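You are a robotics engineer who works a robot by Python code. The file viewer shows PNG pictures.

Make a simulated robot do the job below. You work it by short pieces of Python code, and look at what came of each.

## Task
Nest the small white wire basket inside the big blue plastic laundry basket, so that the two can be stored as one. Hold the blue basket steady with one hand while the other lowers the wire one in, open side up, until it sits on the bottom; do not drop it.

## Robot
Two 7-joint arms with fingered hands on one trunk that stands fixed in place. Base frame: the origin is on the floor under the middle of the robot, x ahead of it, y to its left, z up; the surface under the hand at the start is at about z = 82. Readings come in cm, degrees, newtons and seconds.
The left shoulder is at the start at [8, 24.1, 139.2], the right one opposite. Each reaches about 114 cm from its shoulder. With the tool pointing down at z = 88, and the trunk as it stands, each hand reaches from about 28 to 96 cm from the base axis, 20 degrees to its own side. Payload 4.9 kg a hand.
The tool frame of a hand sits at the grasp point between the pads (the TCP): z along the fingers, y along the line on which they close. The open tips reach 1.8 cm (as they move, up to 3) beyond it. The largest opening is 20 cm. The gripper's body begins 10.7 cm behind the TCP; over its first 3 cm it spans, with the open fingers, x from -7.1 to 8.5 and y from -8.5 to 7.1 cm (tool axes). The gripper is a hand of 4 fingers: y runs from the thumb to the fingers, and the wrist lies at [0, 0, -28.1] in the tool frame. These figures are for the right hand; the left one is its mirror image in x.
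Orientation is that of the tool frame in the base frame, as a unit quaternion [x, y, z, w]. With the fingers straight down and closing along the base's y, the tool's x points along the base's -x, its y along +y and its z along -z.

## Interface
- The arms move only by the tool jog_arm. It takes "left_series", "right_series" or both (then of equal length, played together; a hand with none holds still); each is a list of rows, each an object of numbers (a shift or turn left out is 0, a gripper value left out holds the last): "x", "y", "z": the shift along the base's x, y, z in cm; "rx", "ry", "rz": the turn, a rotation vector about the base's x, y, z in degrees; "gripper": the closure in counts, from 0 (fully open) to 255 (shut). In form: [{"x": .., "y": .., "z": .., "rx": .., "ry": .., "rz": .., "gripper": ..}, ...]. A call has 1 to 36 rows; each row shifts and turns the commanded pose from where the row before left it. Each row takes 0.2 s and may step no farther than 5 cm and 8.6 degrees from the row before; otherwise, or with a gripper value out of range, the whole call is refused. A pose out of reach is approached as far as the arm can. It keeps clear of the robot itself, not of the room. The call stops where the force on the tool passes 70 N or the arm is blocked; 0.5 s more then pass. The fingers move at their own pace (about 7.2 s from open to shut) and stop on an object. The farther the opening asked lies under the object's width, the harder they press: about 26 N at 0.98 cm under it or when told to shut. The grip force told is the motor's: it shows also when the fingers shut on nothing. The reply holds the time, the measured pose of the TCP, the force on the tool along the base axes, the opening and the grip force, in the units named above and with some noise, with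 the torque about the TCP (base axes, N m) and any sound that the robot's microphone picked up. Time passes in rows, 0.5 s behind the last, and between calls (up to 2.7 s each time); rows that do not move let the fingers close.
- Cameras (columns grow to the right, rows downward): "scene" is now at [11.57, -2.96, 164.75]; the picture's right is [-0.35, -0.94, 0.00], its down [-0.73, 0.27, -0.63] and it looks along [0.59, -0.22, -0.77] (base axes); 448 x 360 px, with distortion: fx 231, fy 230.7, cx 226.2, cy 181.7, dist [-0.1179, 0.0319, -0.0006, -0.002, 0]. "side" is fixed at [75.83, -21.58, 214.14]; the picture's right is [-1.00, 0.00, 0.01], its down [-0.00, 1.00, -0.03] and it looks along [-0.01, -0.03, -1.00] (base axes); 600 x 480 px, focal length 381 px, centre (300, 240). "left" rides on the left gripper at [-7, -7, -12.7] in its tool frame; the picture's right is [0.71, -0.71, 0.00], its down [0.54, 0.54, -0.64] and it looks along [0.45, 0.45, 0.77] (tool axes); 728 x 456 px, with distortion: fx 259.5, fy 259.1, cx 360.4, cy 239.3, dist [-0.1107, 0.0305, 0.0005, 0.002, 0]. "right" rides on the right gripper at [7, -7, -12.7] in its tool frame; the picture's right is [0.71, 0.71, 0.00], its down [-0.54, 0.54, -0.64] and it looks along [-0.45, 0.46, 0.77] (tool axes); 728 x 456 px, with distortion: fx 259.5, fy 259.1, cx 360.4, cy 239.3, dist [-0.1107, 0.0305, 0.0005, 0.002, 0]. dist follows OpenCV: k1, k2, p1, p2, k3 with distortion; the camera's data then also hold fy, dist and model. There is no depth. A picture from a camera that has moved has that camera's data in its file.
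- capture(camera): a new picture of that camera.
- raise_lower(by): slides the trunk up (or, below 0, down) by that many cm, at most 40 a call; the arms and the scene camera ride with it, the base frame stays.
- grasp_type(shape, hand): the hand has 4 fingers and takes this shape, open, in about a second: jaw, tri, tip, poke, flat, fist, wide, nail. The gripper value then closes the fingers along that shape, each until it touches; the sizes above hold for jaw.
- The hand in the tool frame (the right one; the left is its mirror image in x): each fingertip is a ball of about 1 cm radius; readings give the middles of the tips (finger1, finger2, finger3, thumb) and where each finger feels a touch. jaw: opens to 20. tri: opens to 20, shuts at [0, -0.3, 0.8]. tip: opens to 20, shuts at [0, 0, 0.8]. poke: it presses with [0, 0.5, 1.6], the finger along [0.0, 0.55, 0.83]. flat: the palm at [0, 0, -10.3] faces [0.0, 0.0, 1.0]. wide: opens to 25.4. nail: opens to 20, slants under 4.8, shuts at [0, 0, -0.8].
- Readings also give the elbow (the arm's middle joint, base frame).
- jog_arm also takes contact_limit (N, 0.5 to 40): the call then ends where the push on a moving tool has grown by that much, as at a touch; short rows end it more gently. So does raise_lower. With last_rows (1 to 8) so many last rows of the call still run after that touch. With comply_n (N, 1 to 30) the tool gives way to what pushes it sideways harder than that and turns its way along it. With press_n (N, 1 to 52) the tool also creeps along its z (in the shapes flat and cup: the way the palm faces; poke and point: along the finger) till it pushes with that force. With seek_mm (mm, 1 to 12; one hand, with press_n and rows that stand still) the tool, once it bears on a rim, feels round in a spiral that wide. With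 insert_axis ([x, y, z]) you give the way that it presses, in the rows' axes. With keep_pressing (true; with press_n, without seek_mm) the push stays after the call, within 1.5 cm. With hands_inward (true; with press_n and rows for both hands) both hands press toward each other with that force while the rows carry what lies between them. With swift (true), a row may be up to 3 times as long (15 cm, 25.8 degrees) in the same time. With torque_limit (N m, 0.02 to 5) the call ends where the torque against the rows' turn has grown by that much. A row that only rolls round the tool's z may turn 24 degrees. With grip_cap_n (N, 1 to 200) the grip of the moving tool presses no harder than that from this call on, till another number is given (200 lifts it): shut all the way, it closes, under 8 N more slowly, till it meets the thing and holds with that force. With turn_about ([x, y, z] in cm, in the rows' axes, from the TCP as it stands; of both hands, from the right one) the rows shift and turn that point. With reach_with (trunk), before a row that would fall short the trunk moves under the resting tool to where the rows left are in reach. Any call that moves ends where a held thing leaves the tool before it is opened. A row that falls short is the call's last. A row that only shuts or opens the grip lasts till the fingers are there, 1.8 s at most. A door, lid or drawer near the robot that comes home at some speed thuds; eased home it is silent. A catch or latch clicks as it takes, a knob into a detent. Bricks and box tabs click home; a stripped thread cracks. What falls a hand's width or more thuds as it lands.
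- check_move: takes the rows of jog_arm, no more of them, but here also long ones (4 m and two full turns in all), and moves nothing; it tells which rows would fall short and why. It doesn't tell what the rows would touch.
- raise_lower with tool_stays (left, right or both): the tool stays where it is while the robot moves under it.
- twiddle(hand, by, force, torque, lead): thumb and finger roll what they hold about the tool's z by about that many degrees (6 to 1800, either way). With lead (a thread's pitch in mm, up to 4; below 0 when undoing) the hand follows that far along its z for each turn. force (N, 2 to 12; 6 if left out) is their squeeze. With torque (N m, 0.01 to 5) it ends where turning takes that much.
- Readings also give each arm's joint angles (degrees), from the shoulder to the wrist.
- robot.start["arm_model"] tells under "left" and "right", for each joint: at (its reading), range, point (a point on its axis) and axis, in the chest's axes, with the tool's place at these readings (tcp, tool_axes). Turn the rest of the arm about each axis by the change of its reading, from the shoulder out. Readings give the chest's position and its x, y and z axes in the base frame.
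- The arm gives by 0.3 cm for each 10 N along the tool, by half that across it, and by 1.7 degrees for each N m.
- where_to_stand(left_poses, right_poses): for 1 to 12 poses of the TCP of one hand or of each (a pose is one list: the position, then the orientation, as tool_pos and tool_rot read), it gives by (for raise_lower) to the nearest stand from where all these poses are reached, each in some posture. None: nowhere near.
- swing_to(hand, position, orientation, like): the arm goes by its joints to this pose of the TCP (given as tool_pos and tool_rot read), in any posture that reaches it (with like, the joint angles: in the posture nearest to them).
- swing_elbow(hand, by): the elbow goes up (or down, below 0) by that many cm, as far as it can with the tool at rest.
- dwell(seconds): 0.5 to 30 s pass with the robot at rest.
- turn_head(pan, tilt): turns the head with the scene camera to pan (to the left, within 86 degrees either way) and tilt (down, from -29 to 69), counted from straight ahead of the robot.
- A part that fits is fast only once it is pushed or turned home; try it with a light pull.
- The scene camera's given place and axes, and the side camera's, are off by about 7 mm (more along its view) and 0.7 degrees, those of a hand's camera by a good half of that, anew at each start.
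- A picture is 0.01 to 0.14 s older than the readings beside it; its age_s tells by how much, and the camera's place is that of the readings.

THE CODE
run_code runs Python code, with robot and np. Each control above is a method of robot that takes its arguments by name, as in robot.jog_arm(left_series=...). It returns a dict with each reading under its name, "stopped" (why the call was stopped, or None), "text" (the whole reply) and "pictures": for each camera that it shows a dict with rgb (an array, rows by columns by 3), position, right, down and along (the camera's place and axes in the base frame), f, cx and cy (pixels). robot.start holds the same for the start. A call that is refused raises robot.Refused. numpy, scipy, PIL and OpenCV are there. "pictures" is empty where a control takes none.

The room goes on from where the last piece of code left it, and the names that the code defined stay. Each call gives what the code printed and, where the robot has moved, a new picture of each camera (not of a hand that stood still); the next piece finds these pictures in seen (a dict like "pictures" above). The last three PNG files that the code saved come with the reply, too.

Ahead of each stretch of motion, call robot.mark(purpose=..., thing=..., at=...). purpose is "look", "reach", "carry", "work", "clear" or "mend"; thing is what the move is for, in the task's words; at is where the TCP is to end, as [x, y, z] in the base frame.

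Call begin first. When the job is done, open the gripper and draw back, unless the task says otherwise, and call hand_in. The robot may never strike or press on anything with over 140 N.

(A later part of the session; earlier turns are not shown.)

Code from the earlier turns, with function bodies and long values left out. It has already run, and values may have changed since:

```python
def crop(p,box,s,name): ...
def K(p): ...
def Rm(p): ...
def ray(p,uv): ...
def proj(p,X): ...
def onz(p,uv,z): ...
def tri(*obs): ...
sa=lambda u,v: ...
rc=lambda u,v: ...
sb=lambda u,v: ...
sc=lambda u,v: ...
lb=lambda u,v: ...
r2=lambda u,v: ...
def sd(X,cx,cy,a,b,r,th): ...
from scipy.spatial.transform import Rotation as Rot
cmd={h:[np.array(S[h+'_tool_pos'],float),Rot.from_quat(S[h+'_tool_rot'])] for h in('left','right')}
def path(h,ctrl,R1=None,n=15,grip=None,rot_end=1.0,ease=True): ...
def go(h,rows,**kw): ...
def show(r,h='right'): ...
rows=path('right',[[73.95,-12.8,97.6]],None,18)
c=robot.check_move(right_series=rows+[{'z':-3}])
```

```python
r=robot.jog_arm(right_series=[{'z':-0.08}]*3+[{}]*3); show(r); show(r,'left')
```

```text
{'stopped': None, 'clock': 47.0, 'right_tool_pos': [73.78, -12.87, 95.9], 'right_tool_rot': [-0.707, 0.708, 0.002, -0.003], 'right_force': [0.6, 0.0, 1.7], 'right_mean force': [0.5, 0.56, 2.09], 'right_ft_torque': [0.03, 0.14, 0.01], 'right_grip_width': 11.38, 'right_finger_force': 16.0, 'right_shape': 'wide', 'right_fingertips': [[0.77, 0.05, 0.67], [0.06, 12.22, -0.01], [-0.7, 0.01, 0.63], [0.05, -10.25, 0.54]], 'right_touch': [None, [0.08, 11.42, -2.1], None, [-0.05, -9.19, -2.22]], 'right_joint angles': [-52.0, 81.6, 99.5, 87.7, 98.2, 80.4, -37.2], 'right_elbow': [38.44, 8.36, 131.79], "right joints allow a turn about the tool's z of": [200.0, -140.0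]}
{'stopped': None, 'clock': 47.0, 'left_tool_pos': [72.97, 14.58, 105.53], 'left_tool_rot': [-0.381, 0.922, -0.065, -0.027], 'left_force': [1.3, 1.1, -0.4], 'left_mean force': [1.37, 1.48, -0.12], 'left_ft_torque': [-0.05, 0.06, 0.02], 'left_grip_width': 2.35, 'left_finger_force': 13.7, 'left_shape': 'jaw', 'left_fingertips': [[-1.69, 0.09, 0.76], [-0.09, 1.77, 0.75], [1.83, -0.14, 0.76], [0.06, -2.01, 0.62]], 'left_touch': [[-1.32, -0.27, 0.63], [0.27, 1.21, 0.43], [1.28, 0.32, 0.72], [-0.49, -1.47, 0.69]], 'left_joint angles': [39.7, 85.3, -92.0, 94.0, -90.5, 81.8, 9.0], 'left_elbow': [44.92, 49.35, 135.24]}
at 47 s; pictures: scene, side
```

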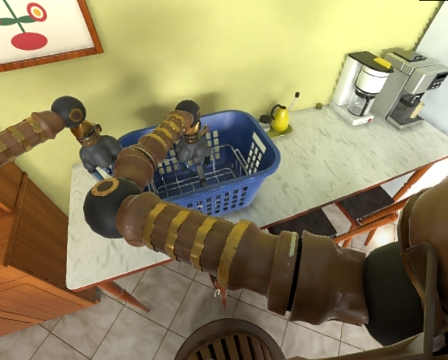

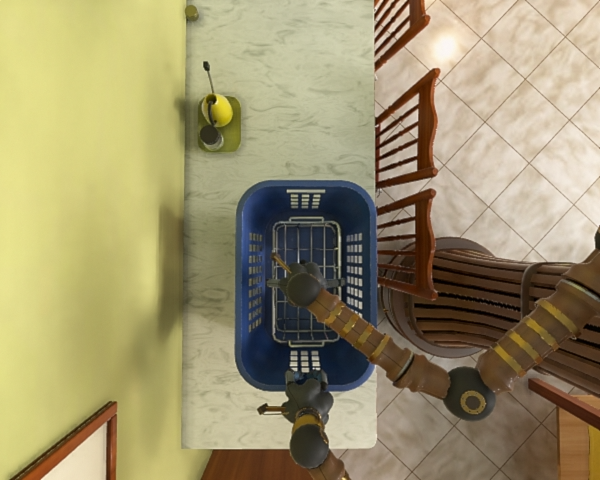

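```python
robot.mark(purpose='clear',thing='small white wire basket',at=[73.8,-12.9,95.9])
r=robot.jog_arm(right_series=[{'gripper':6}]*26); show(r)
```

```text
{'stopped': None, 'clock': 55.7, 'right_tool_pos': [73.73, -12.73, 95.91], 'right_tool_rot': [-0.707, 0.708, 0.003, -0.004], 'right_force': [-0.4, -0.2, -0.4], 'right_mean force': [0.05, 0.0, -0.14], 'right_ft_torque': [-0.03, -0.05, 0.0], 'right_grip_width': 24.77, 'right_finger_force': 0.0, 'right_shape': 'wide', 'right_fingertips': [[13.33, 0.04, -0.79], [-0.01, 13.39, -0.65], [-13.36, -0.04, -0.69], [0.0, -13.4, -0.95]], 'right_joint angles': [-52.0, 81.6, 99.5, 87.8, 98.1, 80.4, -37.2], 'right_elbow': [38.44, 8.02, 132.06], "right joints allow a turn about the tool's z of": [210.0, -140.0]}
at 56 s; pictures: scene, right, side
```

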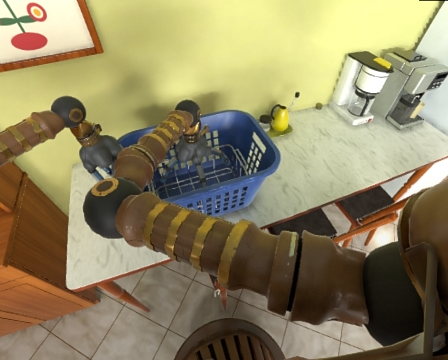

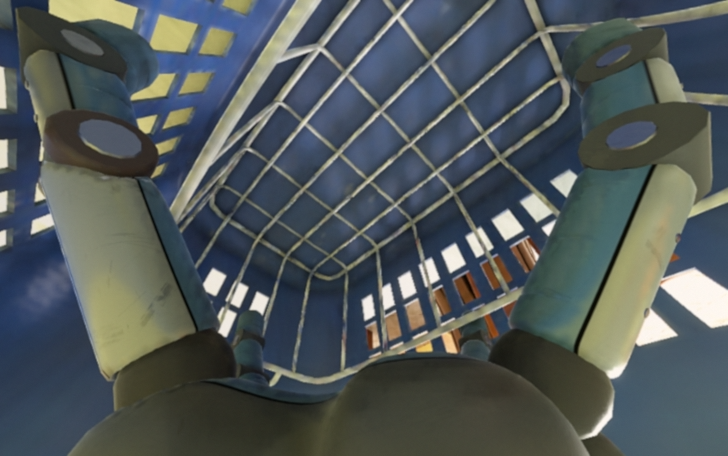

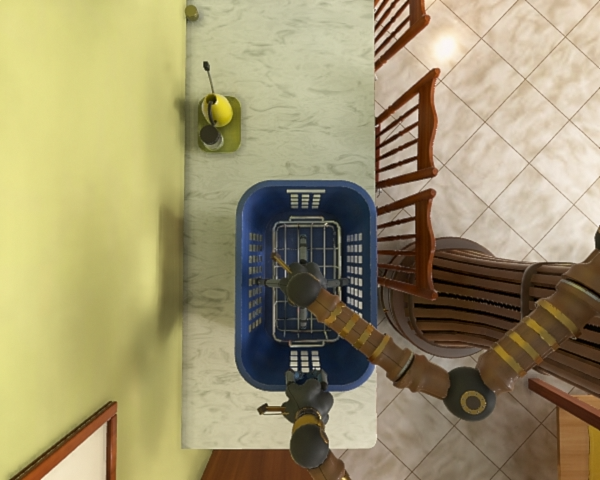

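```python
cmd['right']=[np.array(r['right_tool_pos']),Rot.from_quat(r['right_tool_rot'])]
robot.mark(purpose='clear',thing='small white wire basket',at=[69,-38,127])
r=go('right',path('right',[[73.3,-12.8,108],[73.3,-12.8,124],[69,-38,127]],None,20))
if not r['stopped']:
    robot.mark(purpose='clear',thing='big blue plastic laundry basket',at=[73,14.6,105.6])
    r=robot.jog_arm(left_series=[{'gripper':120}]*9); show(r,'left')
```

```text
clock: 60.2
left_tool_pos: [72.95, 14.58, 105.54]
left_tool_rot: [-0.381, 0.922, -0.065, -0.027]
left_force: [0.5, 0.2, -0.4]
left_ft_torque: [-0.07, 0.01, 0.0]
left_grip_width: 2.32
left_finger_force: 9.8
left_shape: jaw
left_fingertips: [[-1.69, 0.09, 0.76], [-0.09, 1.77, 0.75], [1.82, -0.22, 0.8], [0.06, -2.01, 0.62]]
left_touch: [[-1.24, -0.26, 0.61], [0.4, 1.13, 0.61], [1.34, 0.28, 0.71], [-0.62, -1.48, 0.61]]
left_joint angles: [39.9, 85.3, -92.0, 94.1, -90.4, 81.8, 8.8]
left_elbow: [44.62, 49.43, 135.3]
right_tool_pos: [68.93, -38.09, 126.85]
right_tool_rot: [0.709, -0.706, 0.001, 0.001]
right_force: [0.5, -0.2, 0.3]
right_ft_torque: [0.01, -0.02, 0.02]
right_grip_width: 24.77
right_finger_force: 0.1
right_shape: wide
right_fingertips: [[13.33, 0.04, -0.79], [-0.01, 13.39, -0.65], [-13.36, -0.04, -0.69], [0.0, -13.4, -0.95]]
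right_joint angles: [-33.8, 103.1, 82.3, 95.9, 76.3, 96.0, -63.8]
right_elbow: [46.47, -3.2, 149.93]
right joints allow a turn about the tool's z of: [230.0, -110.0]
trunk travel left (down, up): [-40.9, 43.1]
chest position: [0.8, 0.25, 139.13]
chest axes: [[1.0, 0.0, -0.0057], [0.0, 1.0, -0.0012], [0.0057, 0.0012, 1.0]]
head pan, tilt: [-20.4, 50.4]
{'stopped': None, 'clock': 64.3, 'left_tool_pos': [72.92, 14.5, 105.53], 'left_tool_rot': [-0.38, 0.923, -0.064, -0.026], 'left_force': [0.1, -0.6, 0.6], 'left_mean force': [-0.11, 0.27, -0.21], 'left_ft_torque': [0.01, 0.0, -0.02], 'left_grip_width': 10.6, 'left_finger_force': 0.1, 'left_shape': 'jaw', 'left_fingertips': [[-6.31, -0.09, 0.83], [0.01, 6.29, 0.77], [6.27, -0.02, 0.82], [0.03, -6.21, 0.79]], 'left_joint angles': [39.8, 85.2, -92.1, 94.2, -90.6, 81.7, 9.0], 'left_elbow': [44.84, 49.73, 135.1], "left joints allow a turn about the tool's z of": [180.0, -160.0]}
at 64 s; pictures: scene, right, left, side
```

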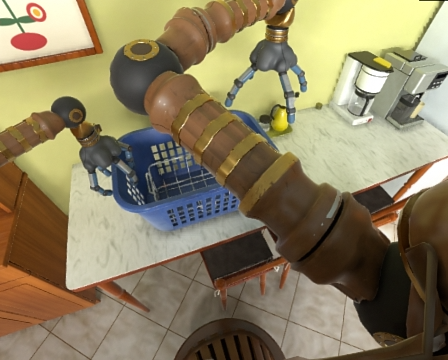

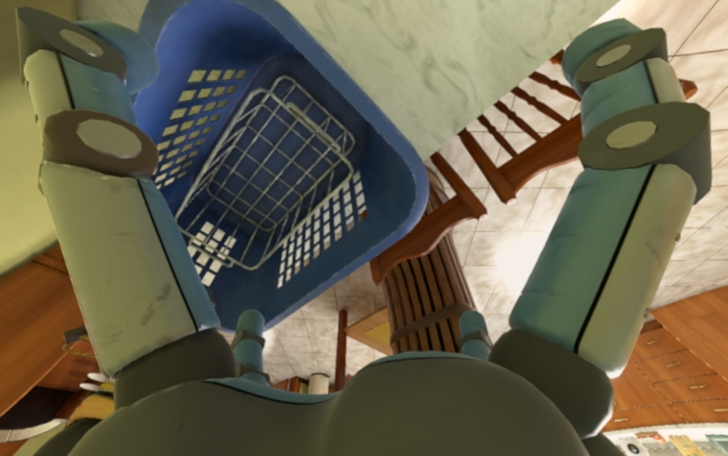

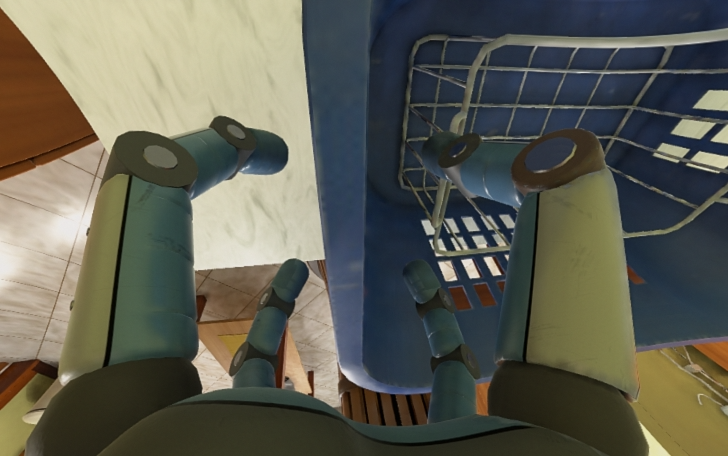

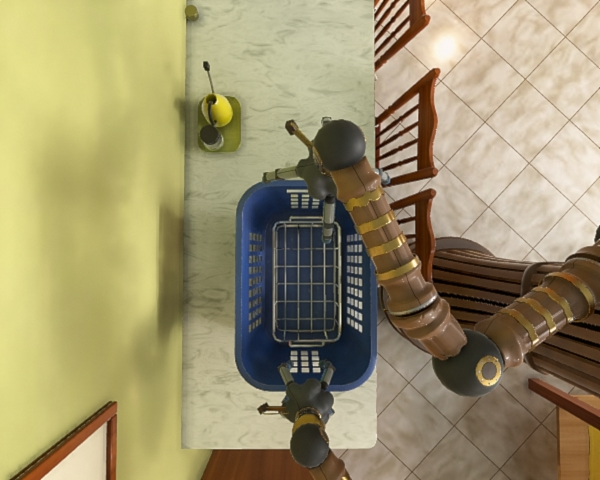

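```python
cmd['left']=[np.array(r['left_tool_pos']),Rot.from_quat(r['left_tool_rot'])]
robot.mark(purpose='clear',thing='big blue plastic laundry basket',at=[70,22,126])
r=go('left',path('left',[[72.9,16.2,117],[70,22,126]],None,14,0))
crop(robot.capture(camera='side')['pictures']['side'],(220,160,400,410),4,'a.png')
```

```text
clock: 67.4
left_tool_pos: [70.01, 22.16, 126.01]
left_tool_rot: [-0.381, 0.922, -0.064, -0.026]
left_force: [-0.7, 0.8, -0.1]
left_ft_torque: [0.01, -0.01, 0.03]
left_grip_width: 19.8
left_finger_force: 0.1
left_shape: jaw
left_fingertips: [[-10.96, 0.01, 0.89], [-0.06, 10.95, 0.76], [10.89, -0.03, 0.8], [0.0, -10.98, 0.81]]
left_joint angles: [48.4, 97.6, -78.1, 97.5, -76.1, 94.3, 6.2]
left_elbow: [40.57, 54.91, 145.49]
right_tool_pos: [68.98, -38.12, 126.82]
right_tool_rot: [0.708, -0.706, 0.001, 0.001]
right_force: [0.4, -0.8, 0.0]
right_ft_torque: [0.0, 0.02, -0.01]
right_grip_width: 24.77
right_finger_force: 0.0
right_shape: wide
right_fingertips: [[13.33, 0.04, -0.79], [-0.01, 13.39, -0.65], [-13.36, -0.04, -0.69], [0.0, -13.4, -0.95]]
right_joint angles: [-33.7, 103.1, 82.4, 95.7, 76.4, 95.9, -63.7]
right_elbow: [46.41, -3.77, 149.98]
left joints allow a turn about the tool's z of: [180.0, -170.0]
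trunk travel left (down, up): [-40.9, 43.1]
chest position: [0.75, 0.27, 139.16]
chest axes: [[1.0, 0.0, -0.0053], [0.0, 1.0, -0.0013], [0.0053, 0.0013, 1.0]]
head pan, tilt: [-20.4, 50.4]
at 67 s; pictures: scene, left, side, a.png
```

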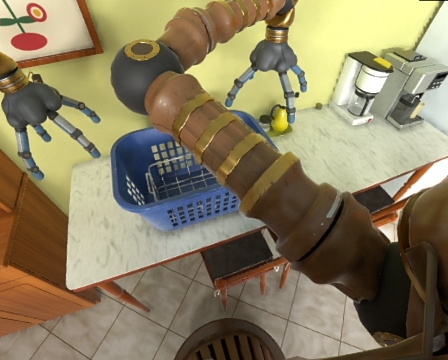

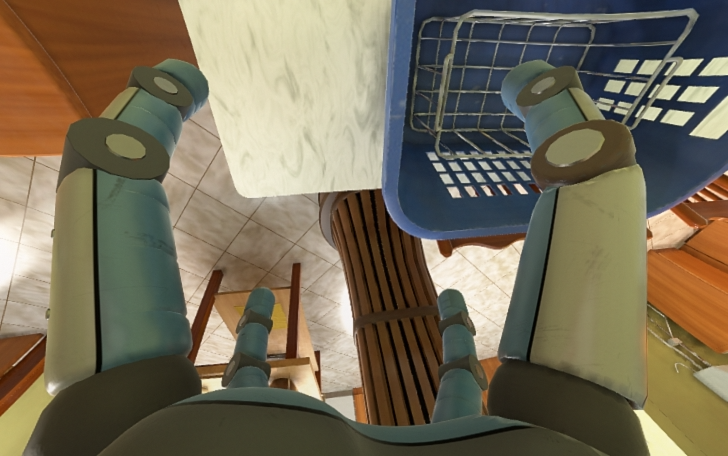

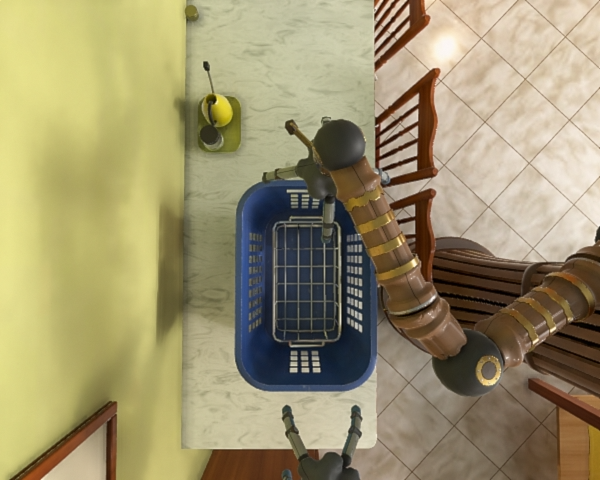

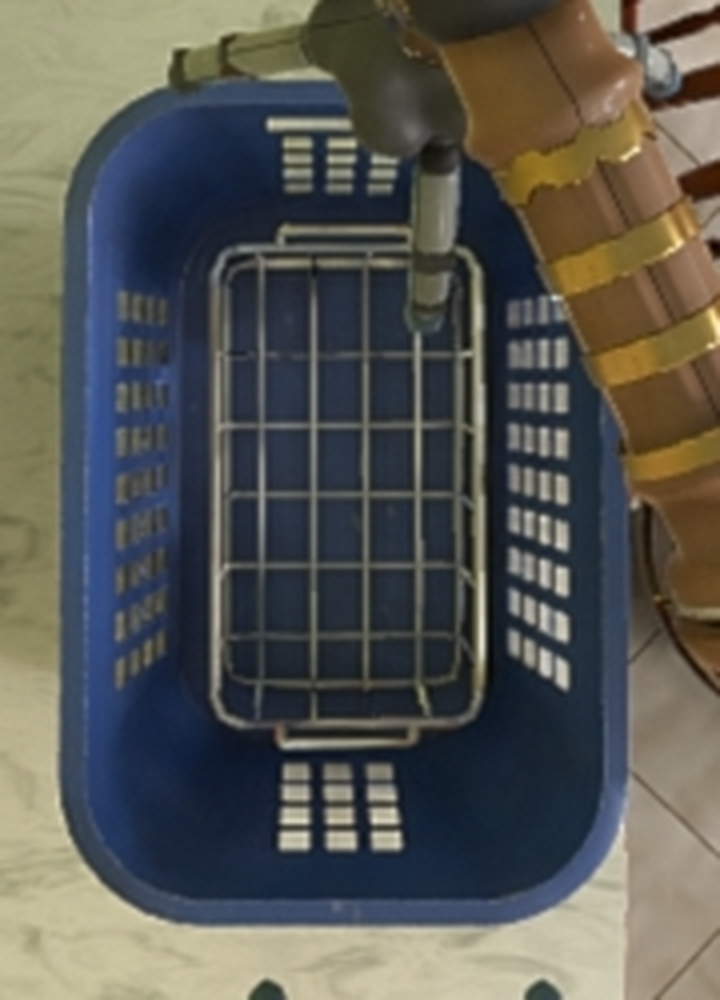

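Request:
hand_in()

```text
Handed in.
```

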